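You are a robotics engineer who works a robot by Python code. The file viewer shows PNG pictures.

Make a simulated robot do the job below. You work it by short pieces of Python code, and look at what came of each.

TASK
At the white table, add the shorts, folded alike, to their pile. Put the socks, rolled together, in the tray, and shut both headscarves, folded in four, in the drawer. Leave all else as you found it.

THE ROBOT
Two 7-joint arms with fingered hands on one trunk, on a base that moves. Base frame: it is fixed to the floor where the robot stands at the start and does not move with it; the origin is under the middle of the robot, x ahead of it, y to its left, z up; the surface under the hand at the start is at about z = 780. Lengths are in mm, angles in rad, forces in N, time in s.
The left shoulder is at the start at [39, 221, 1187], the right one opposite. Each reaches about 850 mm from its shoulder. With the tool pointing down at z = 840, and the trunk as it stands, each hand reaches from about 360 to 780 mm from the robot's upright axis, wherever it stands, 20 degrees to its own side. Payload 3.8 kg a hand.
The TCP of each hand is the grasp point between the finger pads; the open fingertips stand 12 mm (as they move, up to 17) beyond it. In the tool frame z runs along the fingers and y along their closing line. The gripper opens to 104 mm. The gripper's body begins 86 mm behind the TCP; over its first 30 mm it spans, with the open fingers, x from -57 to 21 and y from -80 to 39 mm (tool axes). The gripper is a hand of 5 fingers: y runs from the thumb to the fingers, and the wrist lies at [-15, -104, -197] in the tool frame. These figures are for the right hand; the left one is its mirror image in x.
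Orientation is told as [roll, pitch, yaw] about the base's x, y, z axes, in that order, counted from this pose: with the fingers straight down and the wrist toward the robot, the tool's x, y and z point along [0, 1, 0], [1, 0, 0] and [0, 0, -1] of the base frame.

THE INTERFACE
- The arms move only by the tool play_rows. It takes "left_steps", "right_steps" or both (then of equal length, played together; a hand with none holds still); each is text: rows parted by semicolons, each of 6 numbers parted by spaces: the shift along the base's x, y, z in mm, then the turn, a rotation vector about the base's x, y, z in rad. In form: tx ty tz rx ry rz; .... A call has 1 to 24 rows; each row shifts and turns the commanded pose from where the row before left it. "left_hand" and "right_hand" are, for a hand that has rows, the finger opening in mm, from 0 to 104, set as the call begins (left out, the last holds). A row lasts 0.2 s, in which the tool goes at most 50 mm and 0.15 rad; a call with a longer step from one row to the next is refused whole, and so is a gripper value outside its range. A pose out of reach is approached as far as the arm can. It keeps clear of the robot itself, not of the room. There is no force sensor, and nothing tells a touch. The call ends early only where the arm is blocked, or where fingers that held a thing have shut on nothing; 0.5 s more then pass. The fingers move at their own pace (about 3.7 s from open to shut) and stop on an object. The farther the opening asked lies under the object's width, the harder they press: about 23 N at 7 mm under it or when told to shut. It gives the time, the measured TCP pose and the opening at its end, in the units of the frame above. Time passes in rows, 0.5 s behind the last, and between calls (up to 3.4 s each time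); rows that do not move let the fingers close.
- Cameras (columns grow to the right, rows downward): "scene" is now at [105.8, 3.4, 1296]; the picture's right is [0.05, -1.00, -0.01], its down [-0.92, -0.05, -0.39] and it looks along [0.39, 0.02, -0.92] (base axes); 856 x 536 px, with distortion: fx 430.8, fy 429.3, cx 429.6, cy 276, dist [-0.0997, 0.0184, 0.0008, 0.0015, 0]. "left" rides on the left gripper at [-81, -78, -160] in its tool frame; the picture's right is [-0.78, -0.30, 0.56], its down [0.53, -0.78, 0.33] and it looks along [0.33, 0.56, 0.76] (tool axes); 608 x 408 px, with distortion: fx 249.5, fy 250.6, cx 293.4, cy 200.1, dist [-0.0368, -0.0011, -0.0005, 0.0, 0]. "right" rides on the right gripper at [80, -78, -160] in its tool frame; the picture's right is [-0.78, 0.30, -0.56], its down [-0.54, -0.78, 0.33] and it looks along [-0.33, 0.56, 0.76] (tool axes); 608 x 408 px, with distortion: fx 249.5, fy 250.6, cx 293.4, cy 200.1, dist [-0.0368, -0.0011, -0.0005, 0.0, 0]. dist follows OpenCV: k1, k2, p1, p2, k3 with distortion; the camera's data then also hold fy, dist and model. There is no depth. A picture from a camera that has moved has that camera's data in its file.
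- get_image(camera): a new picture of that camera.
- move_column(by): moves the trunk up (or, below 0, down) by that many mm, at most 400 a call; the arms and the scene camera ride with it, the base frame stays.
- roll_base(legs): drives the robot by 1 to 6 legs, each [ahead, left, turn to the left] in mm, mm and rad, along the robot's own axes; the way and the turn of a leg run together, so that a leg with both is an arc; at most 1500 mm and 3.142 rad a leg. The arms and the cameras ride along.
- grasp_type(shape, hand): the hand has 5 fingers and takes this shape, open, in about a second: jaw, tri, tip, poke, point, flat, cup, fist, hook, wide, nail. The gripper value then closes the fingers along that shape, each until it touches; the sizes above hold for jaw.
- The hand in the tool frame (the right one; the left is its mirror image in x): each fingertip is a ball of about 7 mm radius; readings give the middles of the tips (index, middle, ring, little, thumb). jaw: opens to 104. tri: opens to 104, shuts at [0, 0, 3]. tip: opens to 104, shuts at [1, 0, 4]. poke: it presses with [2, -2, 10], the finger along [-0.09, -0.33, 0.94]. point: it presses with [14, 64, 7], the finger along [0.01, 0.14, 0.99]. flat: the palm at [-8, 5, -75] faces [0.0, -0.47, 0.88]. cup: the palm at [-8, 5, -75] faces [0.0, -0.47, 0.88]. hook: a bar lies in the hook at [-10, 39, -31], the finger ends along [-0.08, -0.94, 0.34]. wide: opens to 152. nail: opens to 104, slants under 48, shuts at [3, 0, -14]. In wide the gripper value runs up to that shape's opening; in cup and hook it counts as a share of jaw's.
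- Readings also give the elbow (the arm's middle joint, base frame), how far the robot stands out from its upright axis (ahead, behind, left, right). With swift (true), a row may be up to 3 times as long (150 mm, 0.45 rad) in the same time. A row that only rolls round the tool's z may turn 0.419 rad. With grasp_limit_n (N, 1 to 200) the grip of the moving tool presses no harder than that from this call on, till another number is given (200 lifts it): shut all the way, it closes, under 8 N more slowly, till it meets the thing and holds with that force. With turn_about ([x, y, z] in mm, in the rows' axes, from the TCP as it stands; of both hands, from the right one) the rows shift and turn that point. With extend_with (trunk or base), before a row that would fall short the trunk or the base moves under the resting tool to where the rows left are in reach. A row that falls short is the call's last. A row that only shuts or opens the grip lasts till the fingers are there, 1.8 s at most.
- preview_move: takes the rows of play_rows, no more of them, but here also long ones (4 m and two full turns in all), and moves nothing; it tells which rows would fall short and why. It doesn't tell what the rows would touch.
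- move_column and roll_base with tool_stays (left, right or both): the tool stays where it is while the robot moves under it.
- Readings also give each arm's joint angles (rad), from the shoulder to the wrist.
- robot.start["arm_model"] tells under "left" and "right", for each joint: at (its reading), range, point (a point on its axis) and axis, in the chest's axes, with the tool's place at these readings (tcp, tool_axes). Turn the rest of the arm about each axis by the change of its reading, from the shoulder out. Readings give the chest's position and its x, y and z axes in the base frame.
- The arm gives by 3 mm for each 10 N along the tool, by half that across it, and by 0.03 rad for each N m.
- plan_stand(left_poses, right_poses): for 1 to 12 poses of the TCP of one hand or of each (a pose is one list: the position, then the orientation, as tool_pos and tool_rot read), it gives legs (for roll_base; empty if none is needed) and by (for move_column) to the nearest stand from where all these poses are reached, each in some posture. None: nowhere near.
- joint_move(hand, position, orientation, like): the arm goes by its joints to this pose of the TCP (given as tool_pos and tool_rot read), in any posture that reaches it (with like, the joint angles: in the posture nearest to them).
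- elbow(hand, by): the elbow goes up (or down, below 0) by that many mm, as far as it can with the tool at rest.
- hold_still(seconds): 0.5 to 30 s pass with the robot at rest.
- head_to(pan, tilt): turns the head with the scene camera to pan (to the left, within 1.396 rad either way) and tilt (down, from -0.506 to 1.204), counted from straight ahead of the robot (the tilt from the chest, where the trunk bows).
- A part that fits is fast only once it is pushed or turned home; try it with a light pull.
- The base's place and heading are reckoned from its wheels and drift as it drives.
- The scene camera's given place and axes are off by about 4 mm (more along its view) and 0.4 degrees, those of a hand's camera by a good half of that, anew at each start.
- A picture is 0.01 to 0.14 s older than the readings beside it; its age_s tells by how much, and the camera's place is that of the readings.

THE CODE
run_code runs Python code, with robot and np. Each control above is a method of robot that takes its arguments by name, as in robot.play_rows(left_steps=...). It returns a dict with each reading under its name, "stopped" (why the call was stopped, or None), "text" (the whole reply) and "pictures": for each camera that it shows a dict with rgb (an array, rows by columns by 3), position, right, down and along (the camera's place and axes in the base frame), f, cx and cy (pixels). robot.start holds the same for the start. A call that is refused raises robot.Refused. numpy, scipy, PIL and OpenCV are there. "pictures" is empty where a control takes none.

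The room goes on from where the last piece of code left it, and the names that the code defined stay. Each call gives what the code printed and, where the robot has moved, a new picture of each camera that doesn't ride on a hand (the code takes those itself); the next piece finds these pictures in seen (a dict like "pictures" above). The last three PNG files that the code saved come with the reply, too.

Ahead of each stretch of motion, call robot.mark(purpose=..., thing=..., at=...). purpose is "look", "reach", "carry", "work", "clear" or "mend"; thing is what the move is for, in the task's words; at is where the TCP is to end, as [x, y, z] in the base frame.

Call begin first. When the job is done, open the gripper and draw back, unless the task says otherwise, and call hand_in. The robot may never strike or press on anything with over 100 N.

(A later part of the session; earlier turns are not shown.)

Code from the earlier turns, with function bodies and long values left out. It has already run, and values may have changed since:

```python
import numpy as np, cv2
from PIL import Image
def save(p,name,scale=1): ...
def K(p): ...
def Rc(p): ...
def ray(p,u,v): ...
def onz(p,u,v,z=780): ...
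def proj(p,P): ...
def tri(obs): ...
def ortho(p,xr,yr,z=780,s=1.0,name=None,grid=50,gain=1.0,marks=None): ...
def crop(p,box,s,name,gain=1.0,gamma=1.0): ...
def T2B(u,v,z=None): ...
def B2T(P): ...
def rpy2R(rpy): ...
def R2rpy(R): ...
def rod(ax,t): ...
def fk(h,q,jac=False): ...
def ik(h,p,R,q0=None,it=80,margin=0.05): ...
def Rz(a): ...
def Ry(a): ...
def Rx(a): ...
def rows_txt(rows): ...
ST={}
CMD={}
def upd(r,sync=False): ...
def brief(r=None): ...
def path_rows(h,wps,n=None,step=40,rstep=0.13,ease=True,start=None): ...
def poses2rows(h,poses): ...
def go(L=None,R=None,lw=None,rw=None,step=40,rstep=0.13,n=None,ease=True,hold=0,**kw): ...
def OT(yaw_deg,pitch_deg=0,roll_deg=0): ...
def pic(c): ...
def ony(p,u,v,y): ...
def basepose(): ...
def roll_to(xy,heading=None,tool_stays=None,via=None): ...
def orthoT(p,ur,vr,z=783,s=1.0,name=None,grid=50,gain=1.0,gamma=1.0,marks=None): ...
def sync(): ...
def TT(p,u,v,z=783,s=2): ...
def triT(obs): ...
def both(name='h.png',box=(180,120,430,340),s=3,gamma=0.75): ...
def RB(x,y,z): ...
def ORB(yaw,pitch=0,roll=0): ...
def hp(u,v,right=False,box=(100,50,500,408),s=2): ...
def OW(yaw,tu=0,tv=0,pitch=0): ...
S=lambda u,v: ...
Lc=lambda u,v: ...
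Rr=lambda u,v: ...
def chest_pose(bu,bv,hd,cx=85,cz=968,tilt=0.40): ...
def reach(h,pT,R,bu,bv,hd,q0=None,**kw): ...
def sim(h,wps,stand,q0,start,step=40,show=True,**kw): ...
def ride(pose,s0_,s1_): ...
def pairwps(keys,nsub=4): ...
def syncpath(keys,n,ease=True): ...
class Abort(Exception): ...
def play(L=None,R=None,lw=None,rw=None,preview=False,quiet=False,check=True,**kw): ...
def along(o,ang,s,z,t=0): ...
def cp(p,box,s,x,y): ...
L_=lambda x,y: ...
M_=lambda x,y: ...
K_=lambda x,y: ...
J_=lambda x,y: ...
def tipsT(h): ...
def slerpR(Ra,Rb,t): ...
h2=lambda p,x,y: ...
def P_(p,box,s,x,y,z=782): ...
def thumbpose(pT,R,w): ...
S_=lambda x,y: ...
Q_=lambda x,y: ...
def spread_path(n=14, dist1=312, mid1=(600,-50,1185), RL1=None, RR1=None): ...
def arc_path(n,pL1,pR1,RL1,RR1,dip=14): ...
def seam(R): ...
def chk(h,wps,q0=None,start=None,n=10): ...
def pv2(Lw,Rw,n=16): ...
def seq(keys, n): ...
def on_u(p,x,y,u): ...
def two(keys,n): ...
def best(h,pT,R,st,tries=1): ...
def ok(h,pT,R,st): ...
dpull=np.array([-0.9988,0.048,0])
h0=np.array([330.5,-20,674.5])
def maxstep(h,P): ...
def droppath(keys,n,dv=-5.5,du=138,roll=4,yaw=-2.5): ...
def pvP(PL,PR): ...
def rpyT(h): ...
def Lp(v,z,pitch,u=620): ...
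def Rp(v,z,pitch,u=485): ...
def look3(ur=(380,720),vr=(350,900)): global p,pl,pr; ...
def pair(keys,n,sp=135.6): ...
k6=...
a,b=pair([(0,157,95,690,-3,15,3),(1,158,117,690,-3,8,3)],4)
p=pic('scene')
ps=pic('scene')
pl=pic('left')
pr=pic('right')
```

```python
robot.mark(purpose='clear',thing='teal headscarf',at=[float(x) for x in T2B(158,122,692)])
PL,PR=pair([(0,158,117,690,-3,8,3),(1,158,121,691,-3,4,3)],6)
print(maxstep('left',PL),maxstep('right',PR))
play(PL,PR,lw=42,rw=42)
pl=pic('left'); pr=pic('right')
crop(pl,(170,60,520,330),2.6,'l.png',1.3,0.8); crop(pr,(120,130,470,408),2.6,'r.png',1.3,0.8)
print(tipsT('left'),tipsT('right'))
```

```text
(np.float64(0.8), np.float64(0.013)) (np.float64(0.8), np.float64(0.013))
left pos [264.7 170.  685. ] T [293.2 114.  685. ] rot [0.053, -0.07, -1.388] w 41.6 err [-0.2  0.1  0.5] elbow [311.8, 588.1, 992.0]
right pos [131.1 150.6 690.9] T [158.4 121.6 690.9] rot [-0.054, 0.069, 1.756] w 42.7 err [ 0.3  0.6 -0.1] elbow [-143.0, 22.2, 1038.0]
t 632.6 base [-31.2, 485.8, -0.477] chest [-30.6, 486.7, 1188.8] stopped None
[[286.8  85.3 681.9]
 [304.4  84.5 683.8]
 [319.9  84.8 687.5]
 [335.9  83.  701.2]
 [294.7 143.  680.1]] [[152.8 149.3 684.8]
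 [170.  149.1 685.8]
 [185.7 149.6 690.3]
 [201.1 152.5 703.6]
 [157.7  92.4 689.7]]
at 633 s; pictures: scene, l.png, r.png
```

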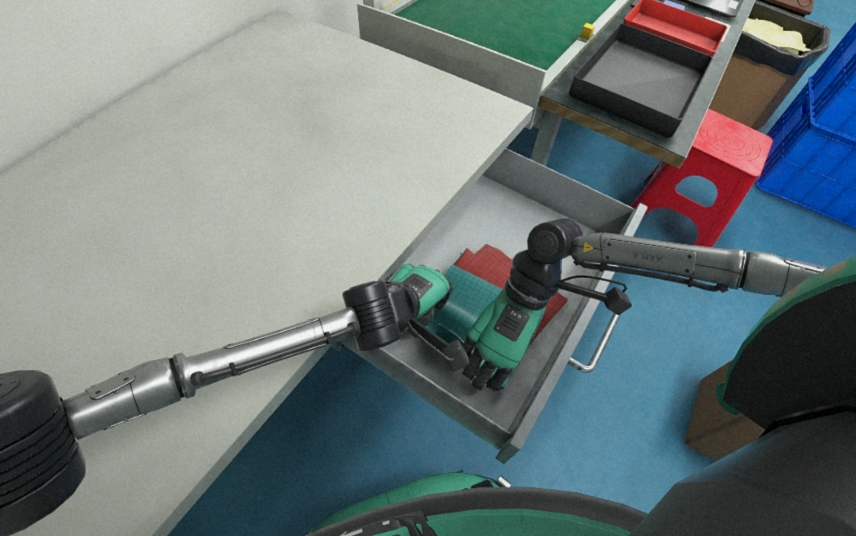

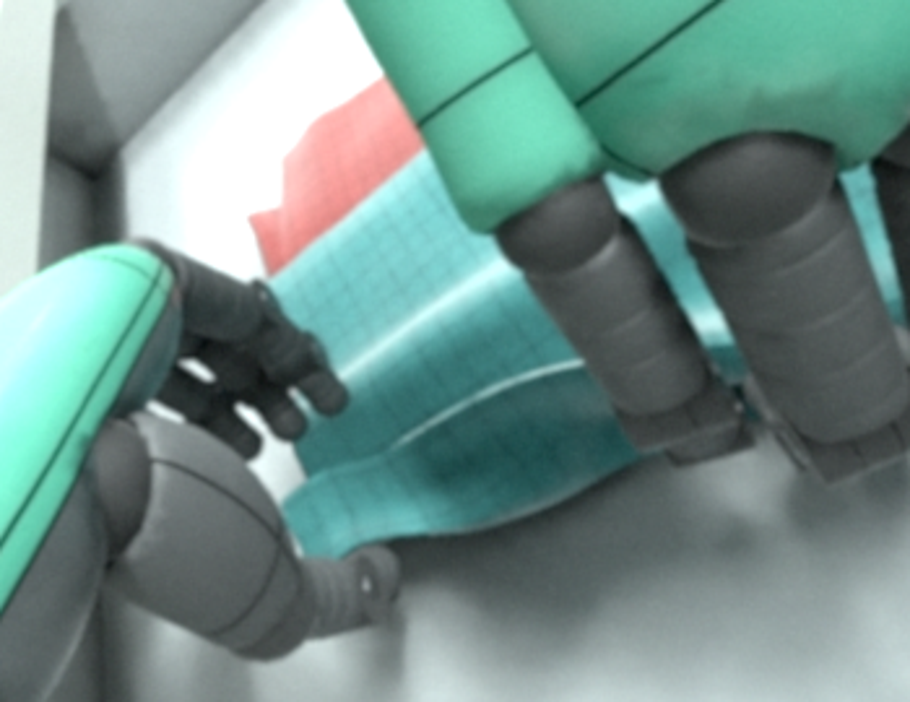

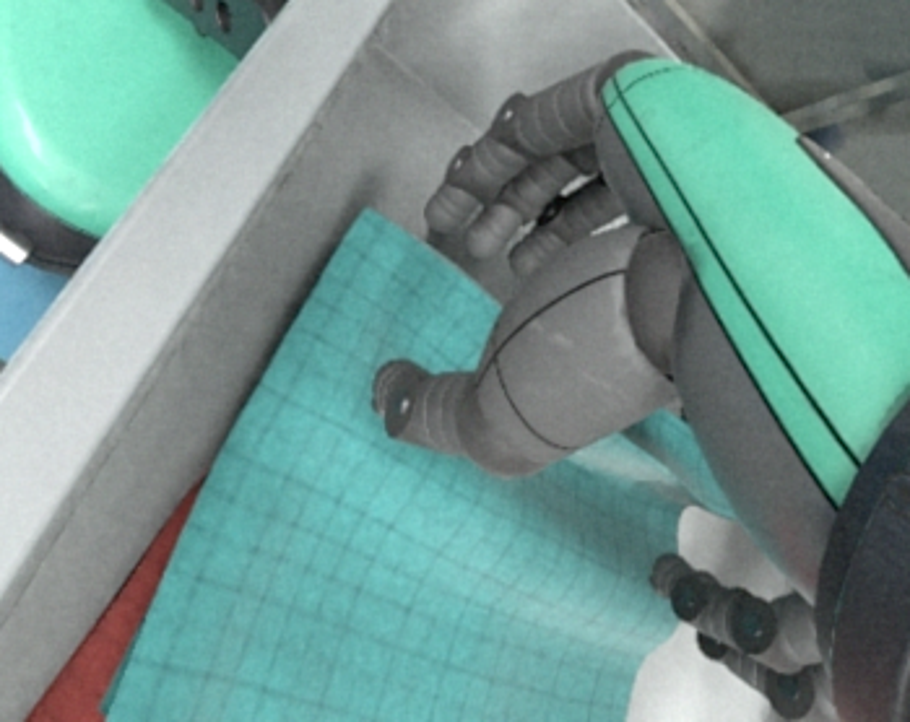

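```python
robot.mark(purpose='clear',thing='teal headscarf',at=[float(x) for x in T2B(158,140,770)])
PL,PR=pair([(0,158,121,691,-3,4,3),(0.4,158,139,693,-3,0,3),(0.65,157,141,715,-3,-1,3),(1,153,138,775,-3,0,3)],9)
print(maxstep('left',PL),maxstep('right',PR))
play(PL,PR)
pl=pic('left'); pr=pic('right')
save(pl,'l.png',1.6); save(pr,'r.png',1.6)
print(tipsT('left'),tipsT('right'))
```

```text
(np.float64(19.4), np.float64(0.021)) (np.float64(19.4), np.float64(0.021))
left pos [256.4 186.3 768.9] T [288.3 131.6 768.9] rot [0.051, 0.005, -1.386] w 41.6 err [-0.3  0.7  0.4] elbow [344.1, 595.8, 1031.1]
right pos [123.1 166.2 774.9] T [153.7 138.4 774.9] rot [-0.051, 0.0, 1.757] w 42.7 err [ 0.6  0.6 -0.1] elbow [-159.9, 7.0, 1077.0]
t 635.1 base [-31.2, 485.9, -0.477] chest [-30.9, 486.8, 1189.3] stopped None
[[281.9 103.3 763.6]
 [299.5 102.3 765.4]
 [315.1 102.3 769.1]
 [331.1  99.6 782.7]
 [289.8 160.9 766.2]] [[148.1 166.5 770.7]
 [165.2 166.3 771.7]
 [180.9 166.5 776.2]
 [196.4 168.4 789.6]
 [153.  109.4 771.7]]
at 635 s; pictures: scene, l.png, r.png
```

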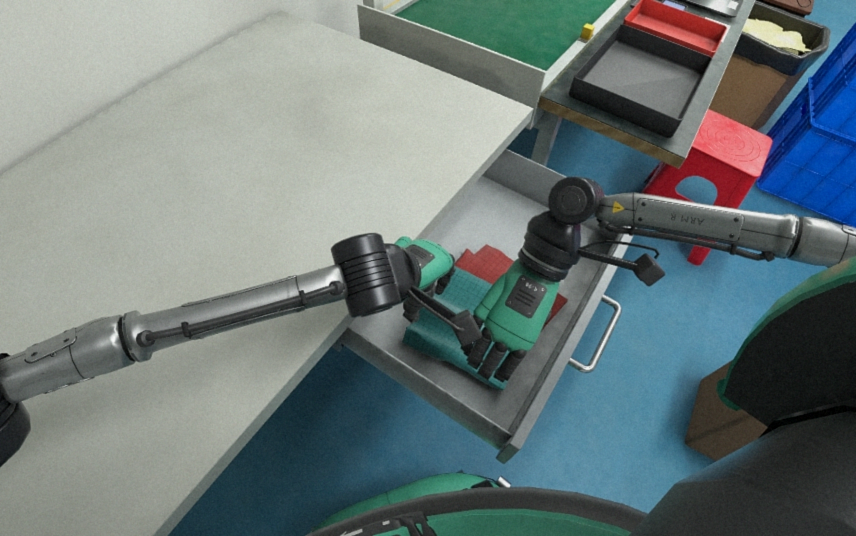

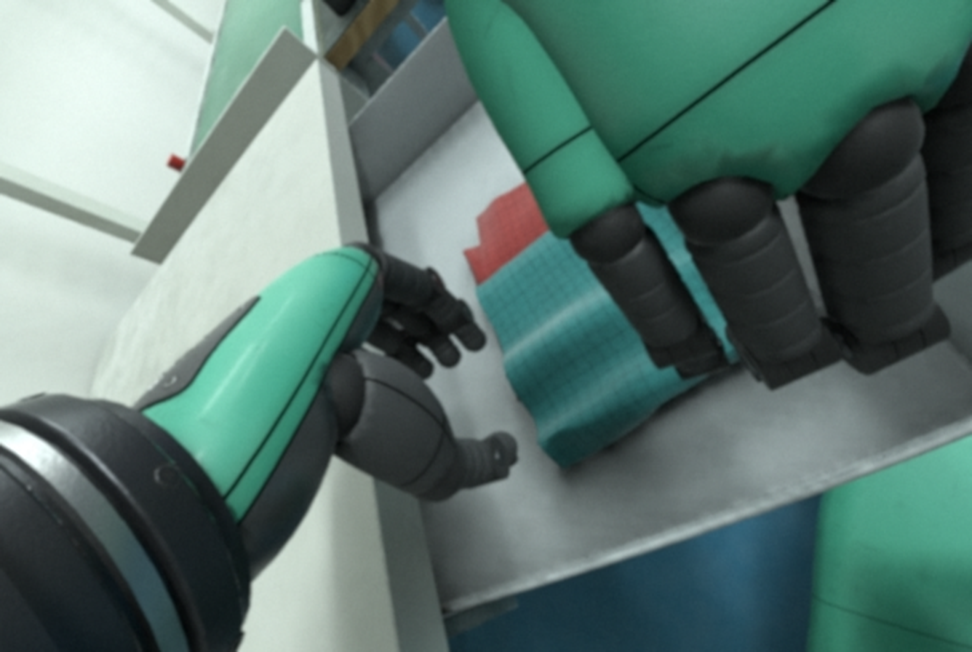

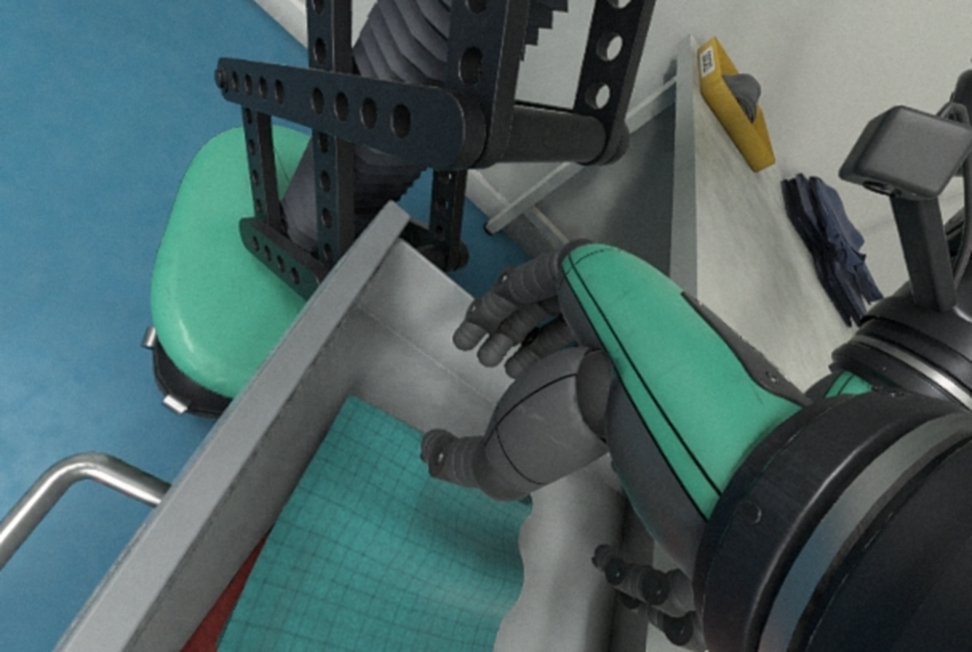

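```python
print(rpyT('left'),rpyT('right'))
n=16
PL=seq([(0,(288.4,131.5,768.5),(-91,0,3)),(0.3,(292,140,850),(-91,0,3)),(1,(420,250,900),(-75,5,0))],n)
PR=seq([(0,(153,138,775),(89,0,-3)),(0.25,(125,110,815),(72,5,-3)),(0.7,(15,20,800),(18,26,0)),(1,(-8,-3,745),(-2.7,35,0))],n)
print(maxstep('left',PL),maxstep('right',PR))
pvP(PL,PR)
```

```text
[-91.   0.   3.] [89.  0. -3.]
(np.float64(20.8), np.float64(0.038)) (np.float64(28.2), np.float64(0.185))
at 635 s; pictures: scene
```

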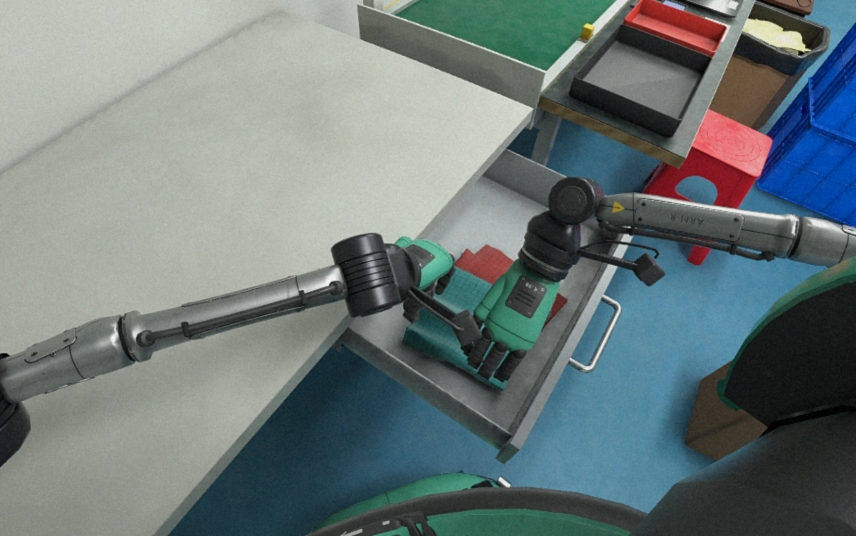

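```python
n=19
PL=seq([(0,(288.4,131.5,768.5),(-91,0,3)),(0.3,(292,140,850),(-91,0,3)),(1,(420,250,900),(-75,5,0))],n)
PR=seq([(0,(153,138,775),(89,0,-3)),(0.25,(125,110,815),(68,5,-3)),(0.7,(15,20,800),(22,26,0)),(1,(-8,-3,745),(-2.7,35,0))],n)
print(maxstep('left',PL),maxstep('right',PR))
print(pvP(PL,PR))
play(PL,PR,preview=True)
```

```text
(np.float64(17.5), np.float64(0.032)) (np.float64(23.5), np.float64(0.128))
every row is in reach
every row is in reach
at 635 s; pictures: scene
```

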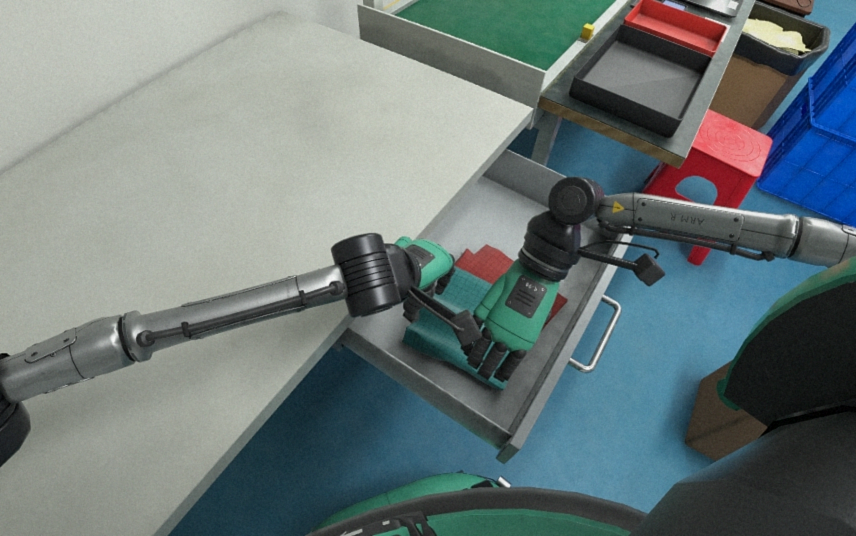

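```python
robot.mark(purpose='reach',thing='drawer handle',at=[float(x) for x in T2B(-8,-3,745)])
play(PL,PR,rw=33)
ps=pic('scene'); pl=pic('left'); pr=pic('right')
crop(ps,(320,140,660,480),3,'s.png',1.2,0.85); save(pr,'r.png',1.6)
orthoT(ps,(0,400),(-280,240),z=660,s=2,name='o.png',gain=1.3,gamma=0.85);
```

```text
left pos [362.  328.5 900.2] T [420.  250.  900.2] rot [0.0, -0.084, -1.11] w 41.6 err [0.  0.  0.2] elbow [366.1, 768.9, 1100.9]
right pos [ -7.7  -4.2 744.6] T [ -8.4  -2.6 744.6] rot [0.005, -0.611, 0.15] w 31.8 err [-0.5  0.3 -0.4] elbow [-228.1, 10.9, 1169.2]
t 639.3 base [-31.2, 485.9, -0.477] chest [-31.0, 487.0, 1189.5] stopped None
at 639 s; pictures: scene, s.png, r.png, o.png
```

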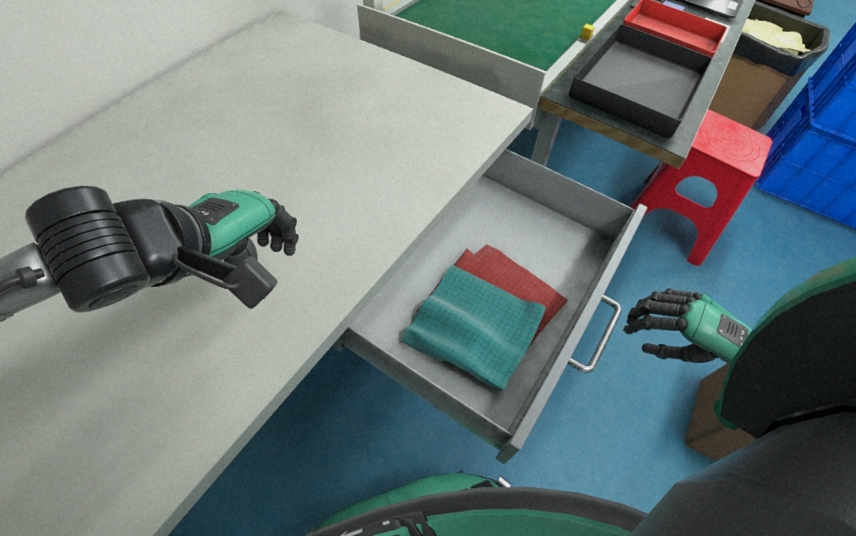

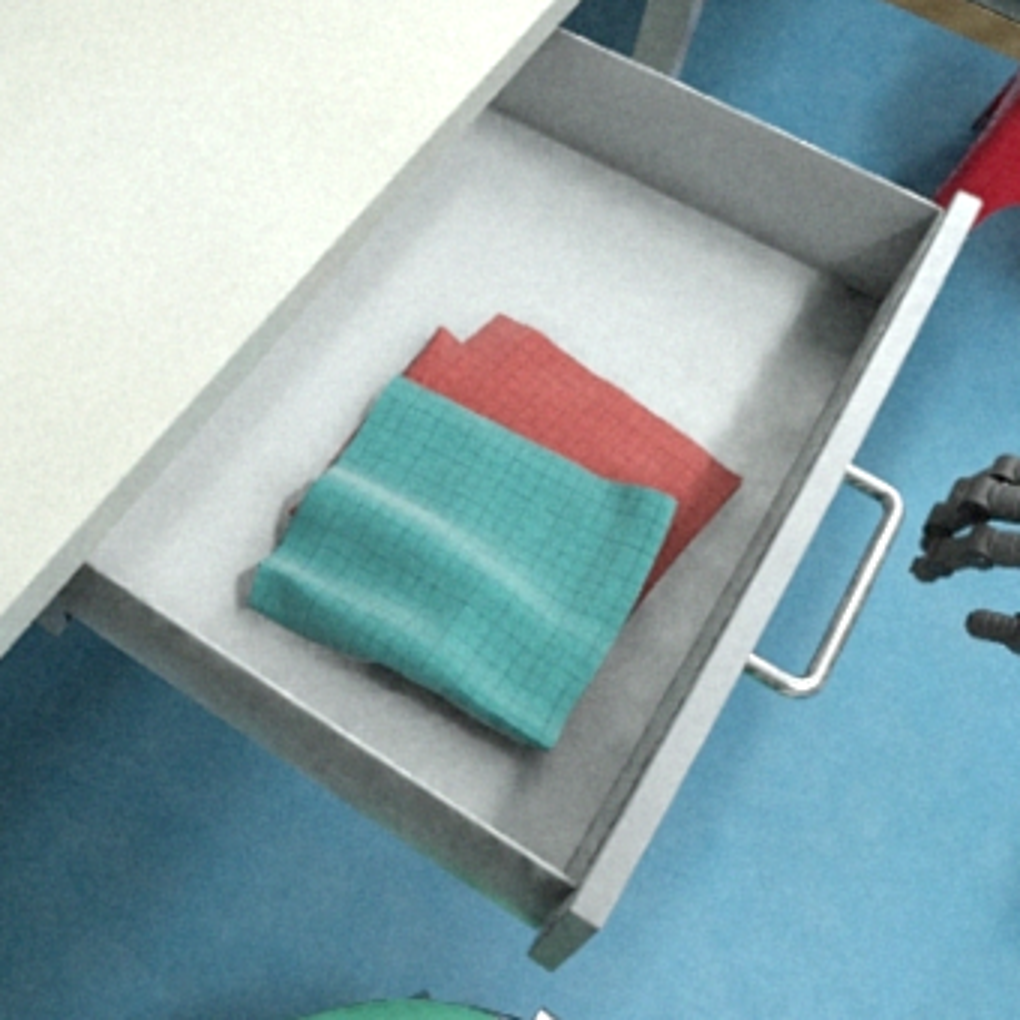

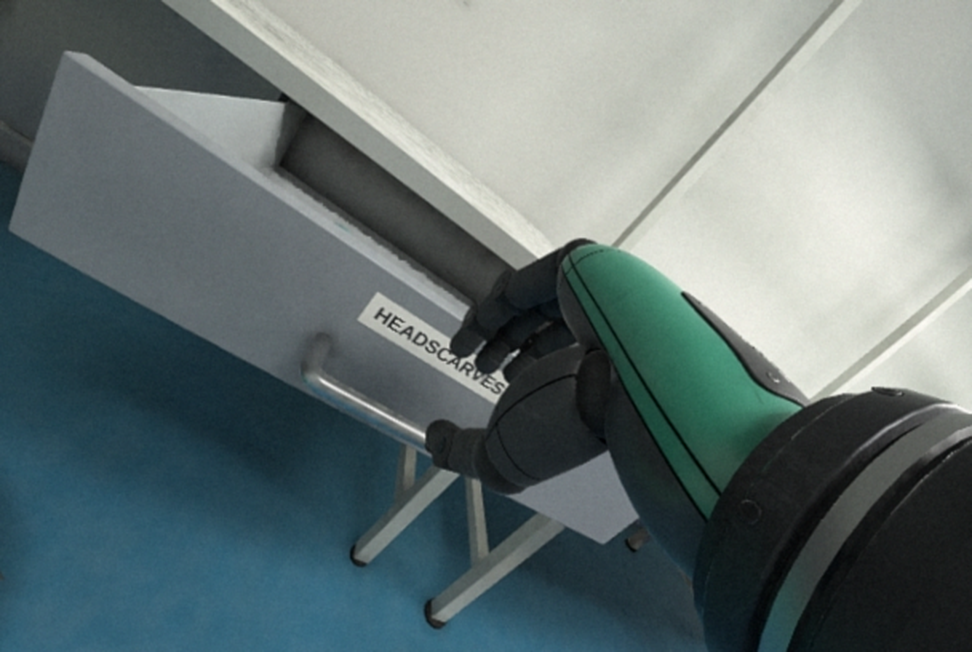

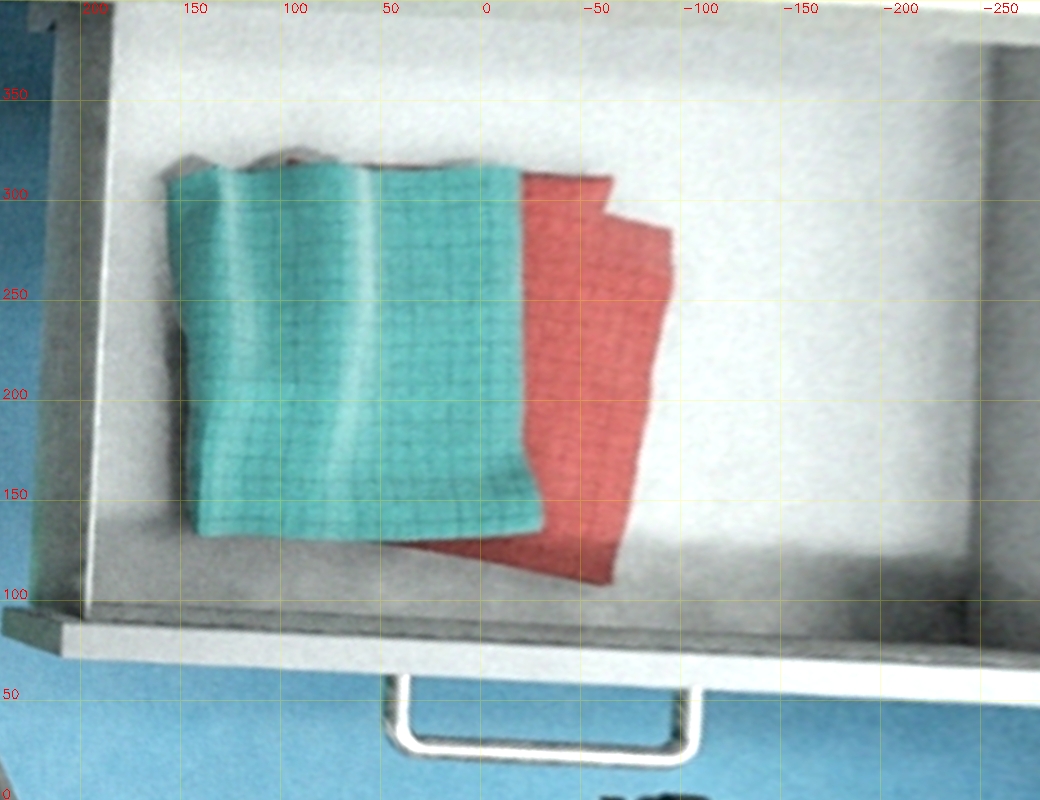

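```python
a=orthoT(ps,(-10,110),(-130,80),z=681,s=4,grid=25)
b=orthoT(pr,(-10,110),(-130,80),z=681,s=4,grid=25,gain=1.4)
Image.fromarray(np.vstack([a,b])).save('o.png')
print(h0,dpull,tipsT('right'))
```

```text
[330.5 -20.  674.5] [-0.9988  0.048   0.    ] [[ 13.7   1.7 755.1]
 [ 12.8 -14.7 755.7]
 [  9.3 -30.3 758.2]
 [  3.9 -46.3 769.8]
 [-25.8  -2.  728.7]]
at 639 s; pictures: o.png
```

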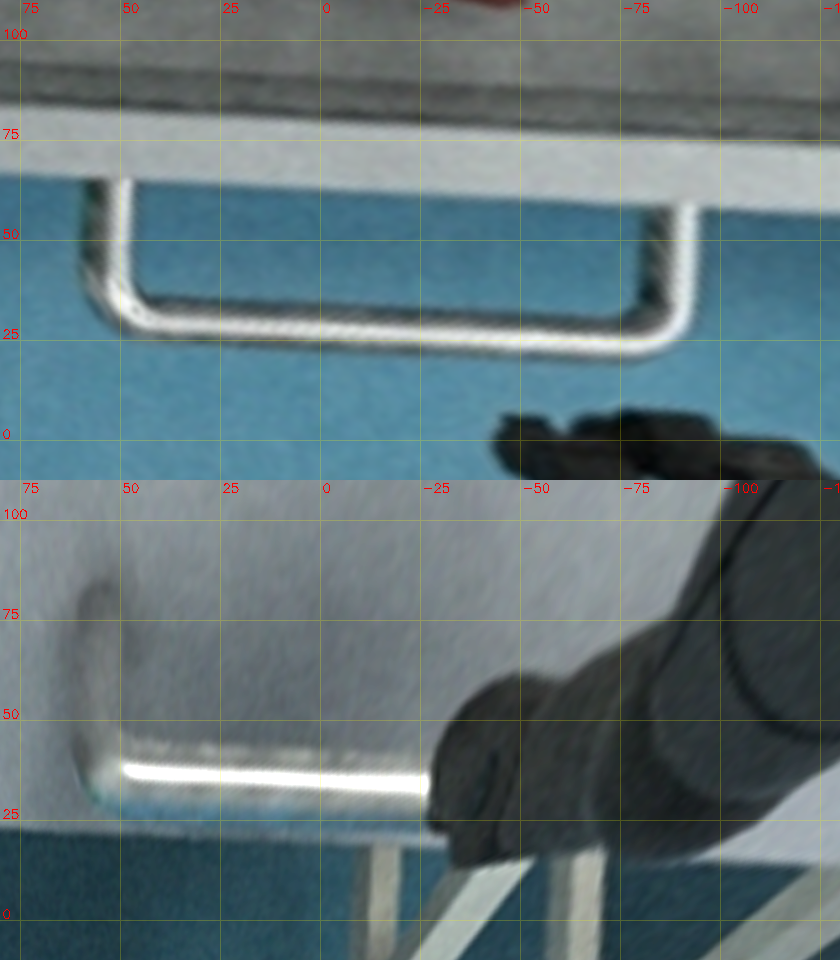

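```python
robot.mark(purpose='reach',thing='drawer handle',at=[float(x) for x in T2B(33,-3,677.5)])
o=(-2.7,35,0)
PR=seq([(0,(-8,-3,745),o),(0.4,(4.3,-3,718.5),o),(1,(33,-3,677.5),o)],6)
play(None,PR)
pr=pic('right'); crop(pr,(120,130,470,408),2.6,'r.png',1.5,0.8)
```

```text
left pos [361.6 328.3 900.2] T [419.6 249.9 900.2] rot [0.0, -0.084, -1.11] w 41.6 err [-0.4 -0.2  0.2] elbow [366.1, 768.9, 1100.9]
right pos [ 32.6   4.8 677.5] T [ 32.9  -1.8 677.5] rot [0.005, -0.611, 0.15] w 31.5 err [-0.3  1.2  0. ] elbow [-205.0, 12.9, 1101.0]
t 641.0 base [-31.2, 485.8, -0.477] chest [-31.3, 486.9, 1189.5] stopped None
at 641 s; pictures: scene, r.png
```

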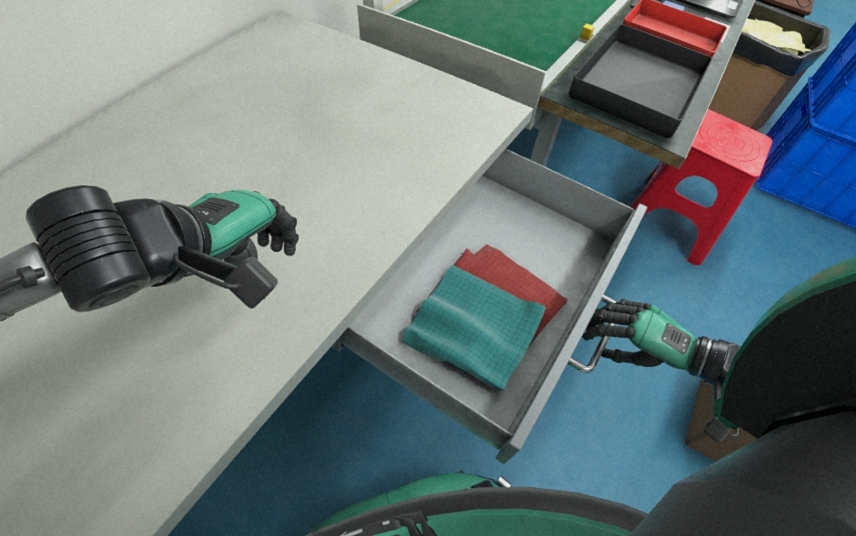

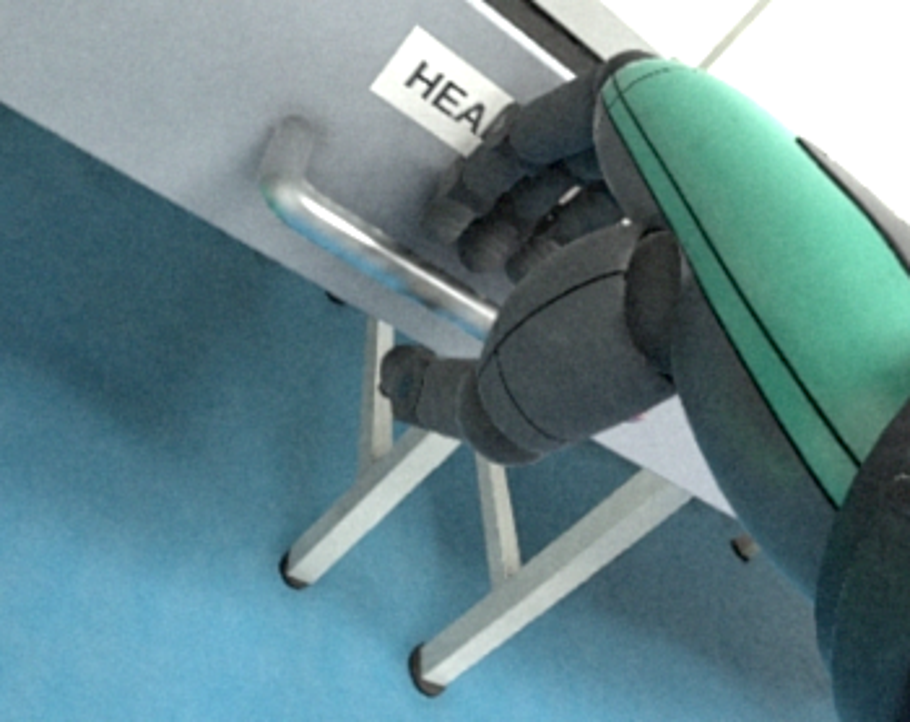

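```python
g0=np.array([33,-3,677.5]); dpush=-np.array(dpull)
play(None,[CMD['right']],rw=0)
pr=pic('right'); crop(pr,(120,130,470,408),2.6,'r0.png',1.5,0.8)
w=ST['right_gripper_width']; print('w',w)
if 5<w<20:
    robot.mark(purpose='work',thing='drawer',at=[float(x) for x in T2B(*(g0+dpush*296))])
    PR=seq([(0,tuple(g0),o),(1,tuple(g0+dpush*270),o)],16)
    print(maxstep('right',PR))
    play(None,PR)
    pr=pic('right'); save(pr,'r.png',1.6)
```

```text
left pos [361.7 328.9 900.6] T [419.8 250.5 900.6] rot [0.0, -0.084, -1.11] w 41.6 err [-0.3  0.4  0.6] elbow [366.2, 770.0, 1100.9]
right pos [ 34.5   4.7 675.5] T [ 34.7  -2.2 675.5] rot [-0.005, -0.609, 0.161] w 0.0 err [ 1.6  1.1 -2. ] elbow [-203.9, 12.9, 1100.1]
t 643.0 base [-31.1, 485.8, -0.476] chest [-30.7, 486.6, 1189.5] stopped None
w 0.0
at 643 s; pictures: scene, r0.png
```

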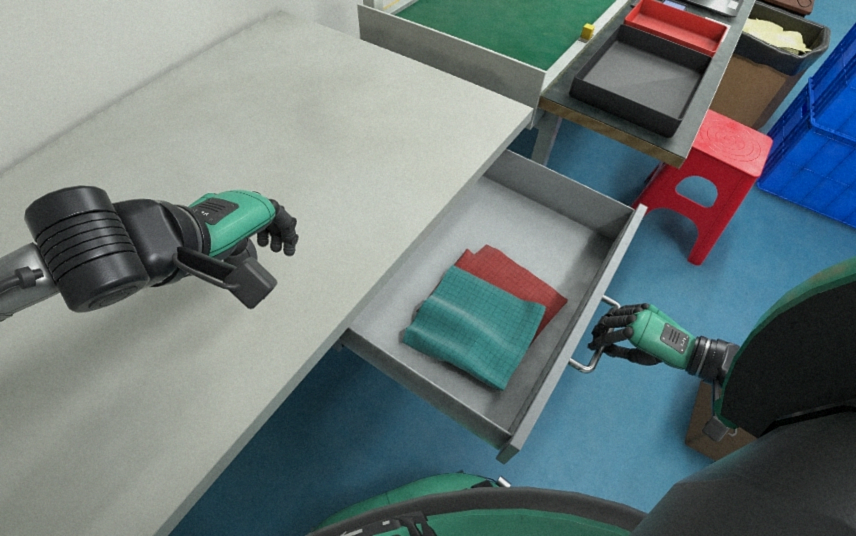

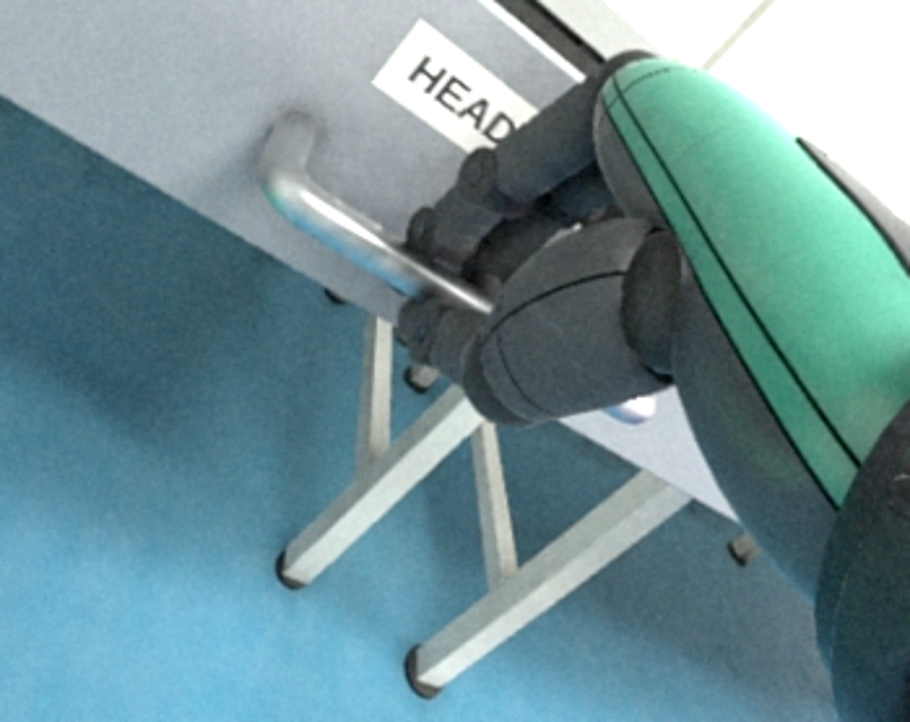

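```python
robot.mark(purpose='work',thing='drawer',at=[float(x) for x in T2B(*(g0+dpush*298))])
PR=seq([(0,tuple(g0),o),(1,tuple(g0+dpush*272+np.array([0,0,-1.5])),o)],16)
print(maxstep('right',PR))
play(None,PR)
pr=pic('right'); save(pr,'r.png',1.6)
ps=pic('scene'); crop(ps,(300,100,600,400),3,'s.png',1.2,0.85)
```

```text
(np.float64(19.9), np.float64(0.0))
left pos [361.  328.4 900.8] T [419.  250.1 900.8] rot [0.002, -0.082, -1.11] w 41.6 err [-1.  -0.1  0.8] elbow [366.2, 770.0, 1100.9]
right pos [294.4  42.7 670.5] T [297.  -16.6 670.5] rot [0.0, -0.608, 0.15] w 0.0 err [-7.4 -2.1 -5.5] elbow [-101.0, 21.0, 1033.0]
t 646.7 base [-31.2, 485.8, -0.477] chest [-31.5, 485.9, 1189.3] stopped None
at 647 s; pictures: scene, r.png, s.png
```

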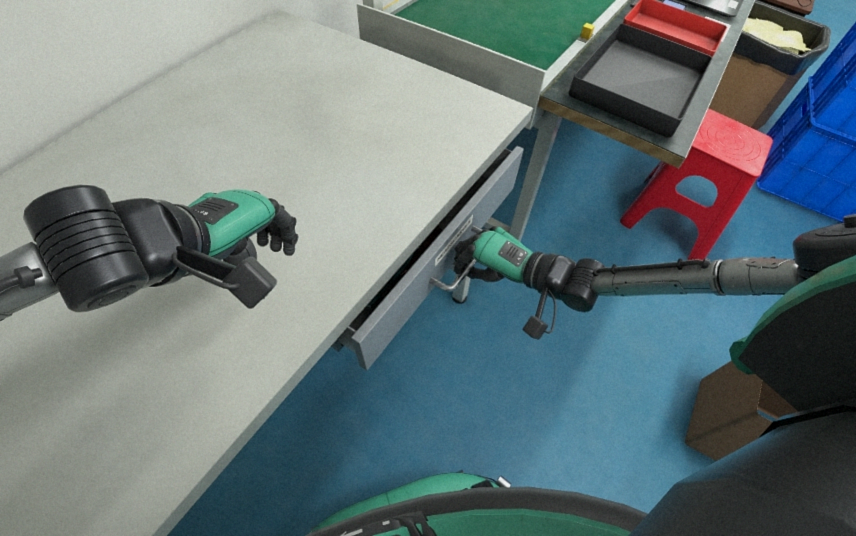

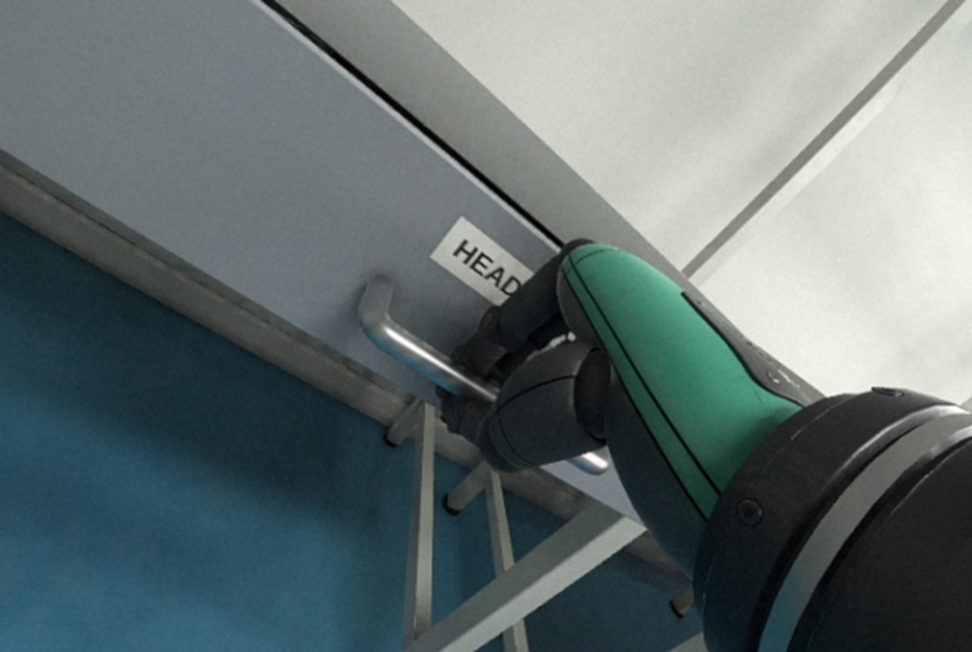

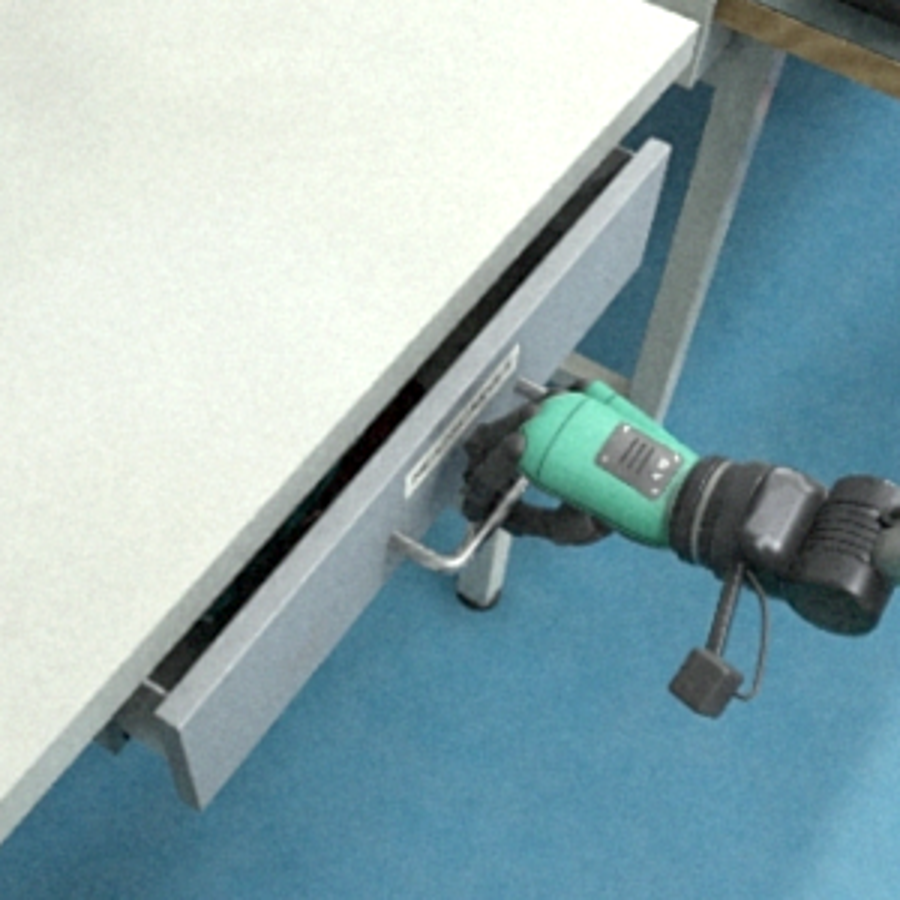

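```python
a=orthoT(ps,(250,400),(-300,260),z=685,s=2,grid=25,gain=1.2)
b=orthoT(ps,(250,400),(-300,260),z=748,s=2,grid=25,gain=1.2)
c=orthoT(ps,(250,400),(-300,260),z=780,s=2,grid=25,gain=1.0)
Image.fromarray(np.vstack([a,b,c])).save('o.png')
```

```text
at 647 s; pictures: o.png
```

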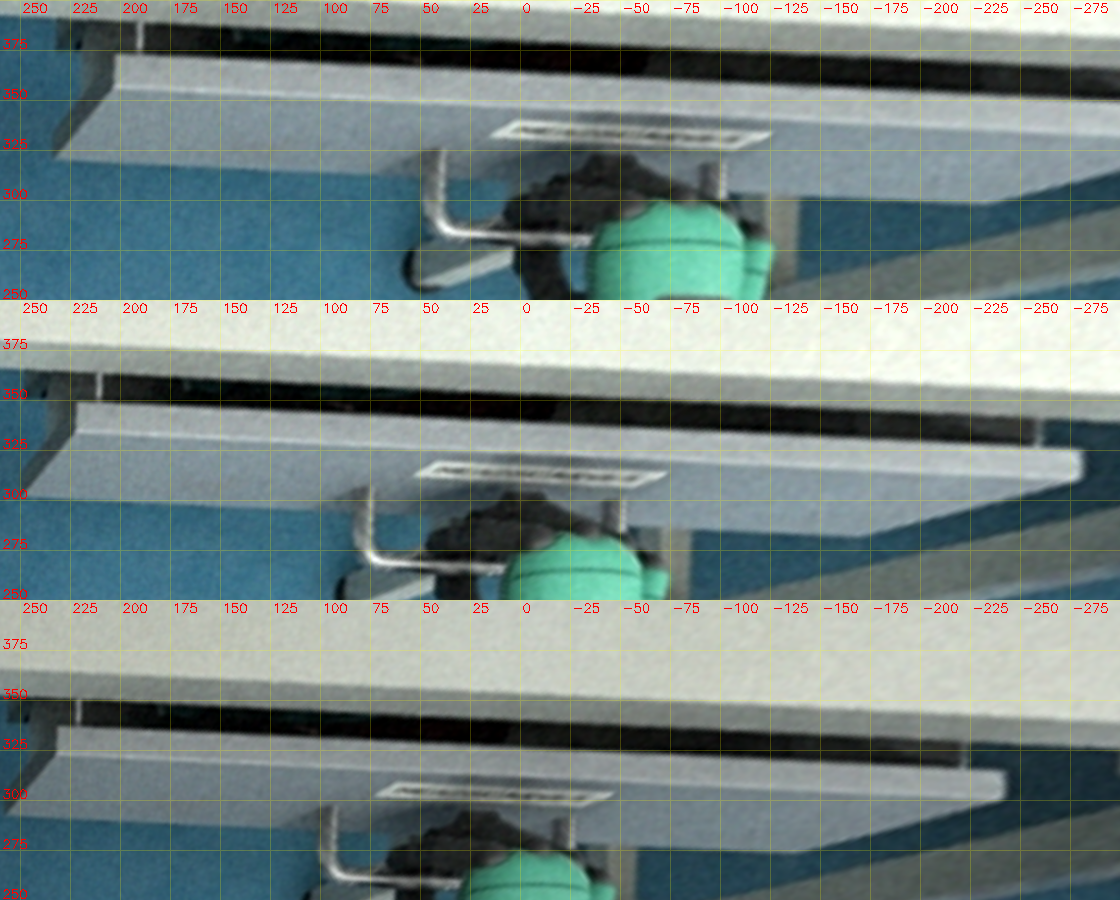

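```python
p1=g0+dpush*272+np.array([0,0,-1.5])
p2=p1+dpush*38
play(None,seq([(0,tuple(p1),o),(1,tuple(p2),o)],6))
ps=pic('scene'); pr=pic('right'); save(pr,'r.png',1.6)
a=orthoT(ps,(270,420),(-300,260),z=685,s=2,grid=25,gain=1.2)
b=orthoT(ps,(270,420),(-300,260),z=748,s=2,grid=25,gain=1.2)
Image.fromarray(np.vstack([a,b])).save('o.png')
```

```text
left pos [361.  328.3 900.7] T [419.  250.  900.7] rot [0.002, -0.084, -1.11] w 41.6 err [-1.  -0.2  0.7] elbow [366.2, 770.0, 1100.9]
right pos [331.9  48.4 670.4] T [334.9 -18.5 670.4] rot [0.0, -0.608, 0.15] w 0.0 err [-7.5 -2.1 -5.6] elbow [-76.1, 28.9, 1022.2]
t 648.3 base [-31.2, 485.8, -0.477] chest [-31.6, 486.1, 1189.4] stopped None
at 648 s; pictures: scene, r.png, o.png
```

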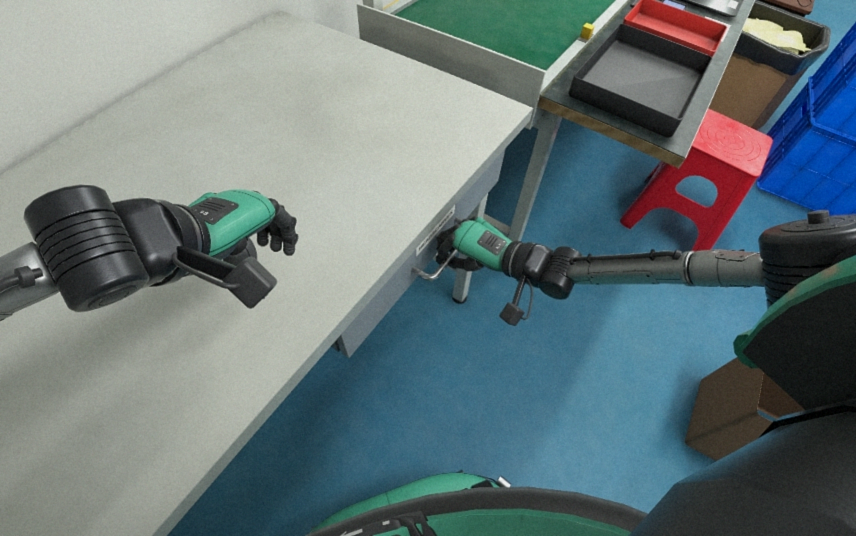

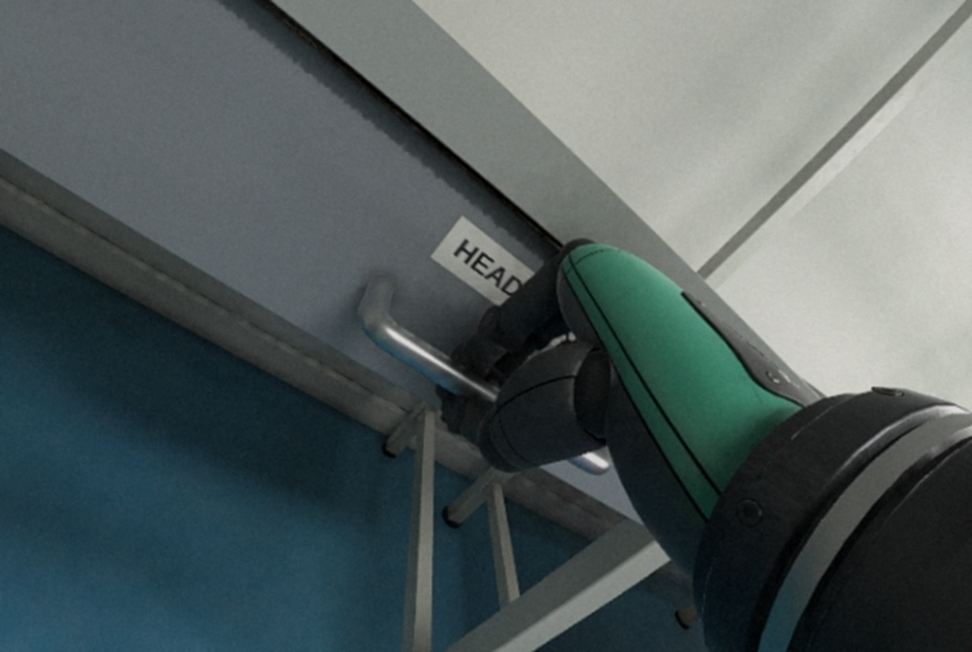

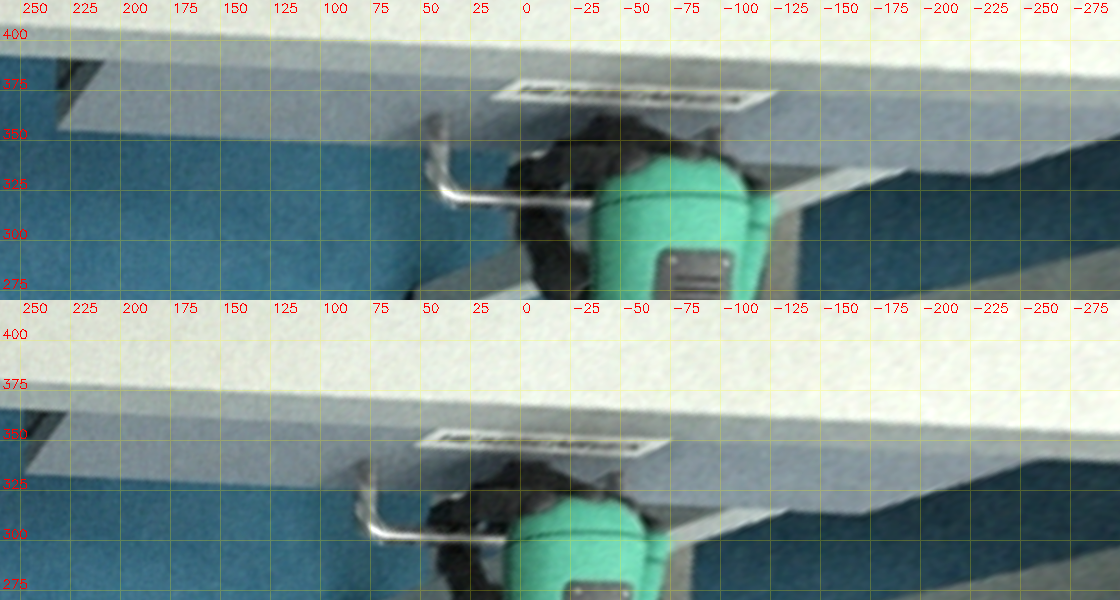

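```python
p=p2.copy(); uprev=B2T(np.array(ST['right_tool_pos']))[0]
for k in range(4):
    q=p+dpush*4
    play(None,seq([(0,tuple(p),o),(1,tuple(q),o)],2),quiet=True)
    p=q; t=B2T(np.array(ST['right_tool_pos'])); print(k,t.round(1),(t-p).round(1),ST['chest position'])
    if t[0]-uprev<2.5: break
    uprev=t[0]
ps=pic('scene'); pr=pic('right'); save(pr,'r.png',1.6)
a=orthoT(ps,(270,420),(-300,260),z=685,s=2,grid=25,gain=1.2,name='o.png')
```

```text
0 [338.1 -18.7 670.3] [-8.5 -0.7 -5.7] [-31.6, 486.0, 1189.3]
1 [339.1 -19.  669.8] [-11.5  -0.8  -6.2] [-32.6, 485.8, 1189.1]
at 650 s; pictures: scene, r.png, o.png
```

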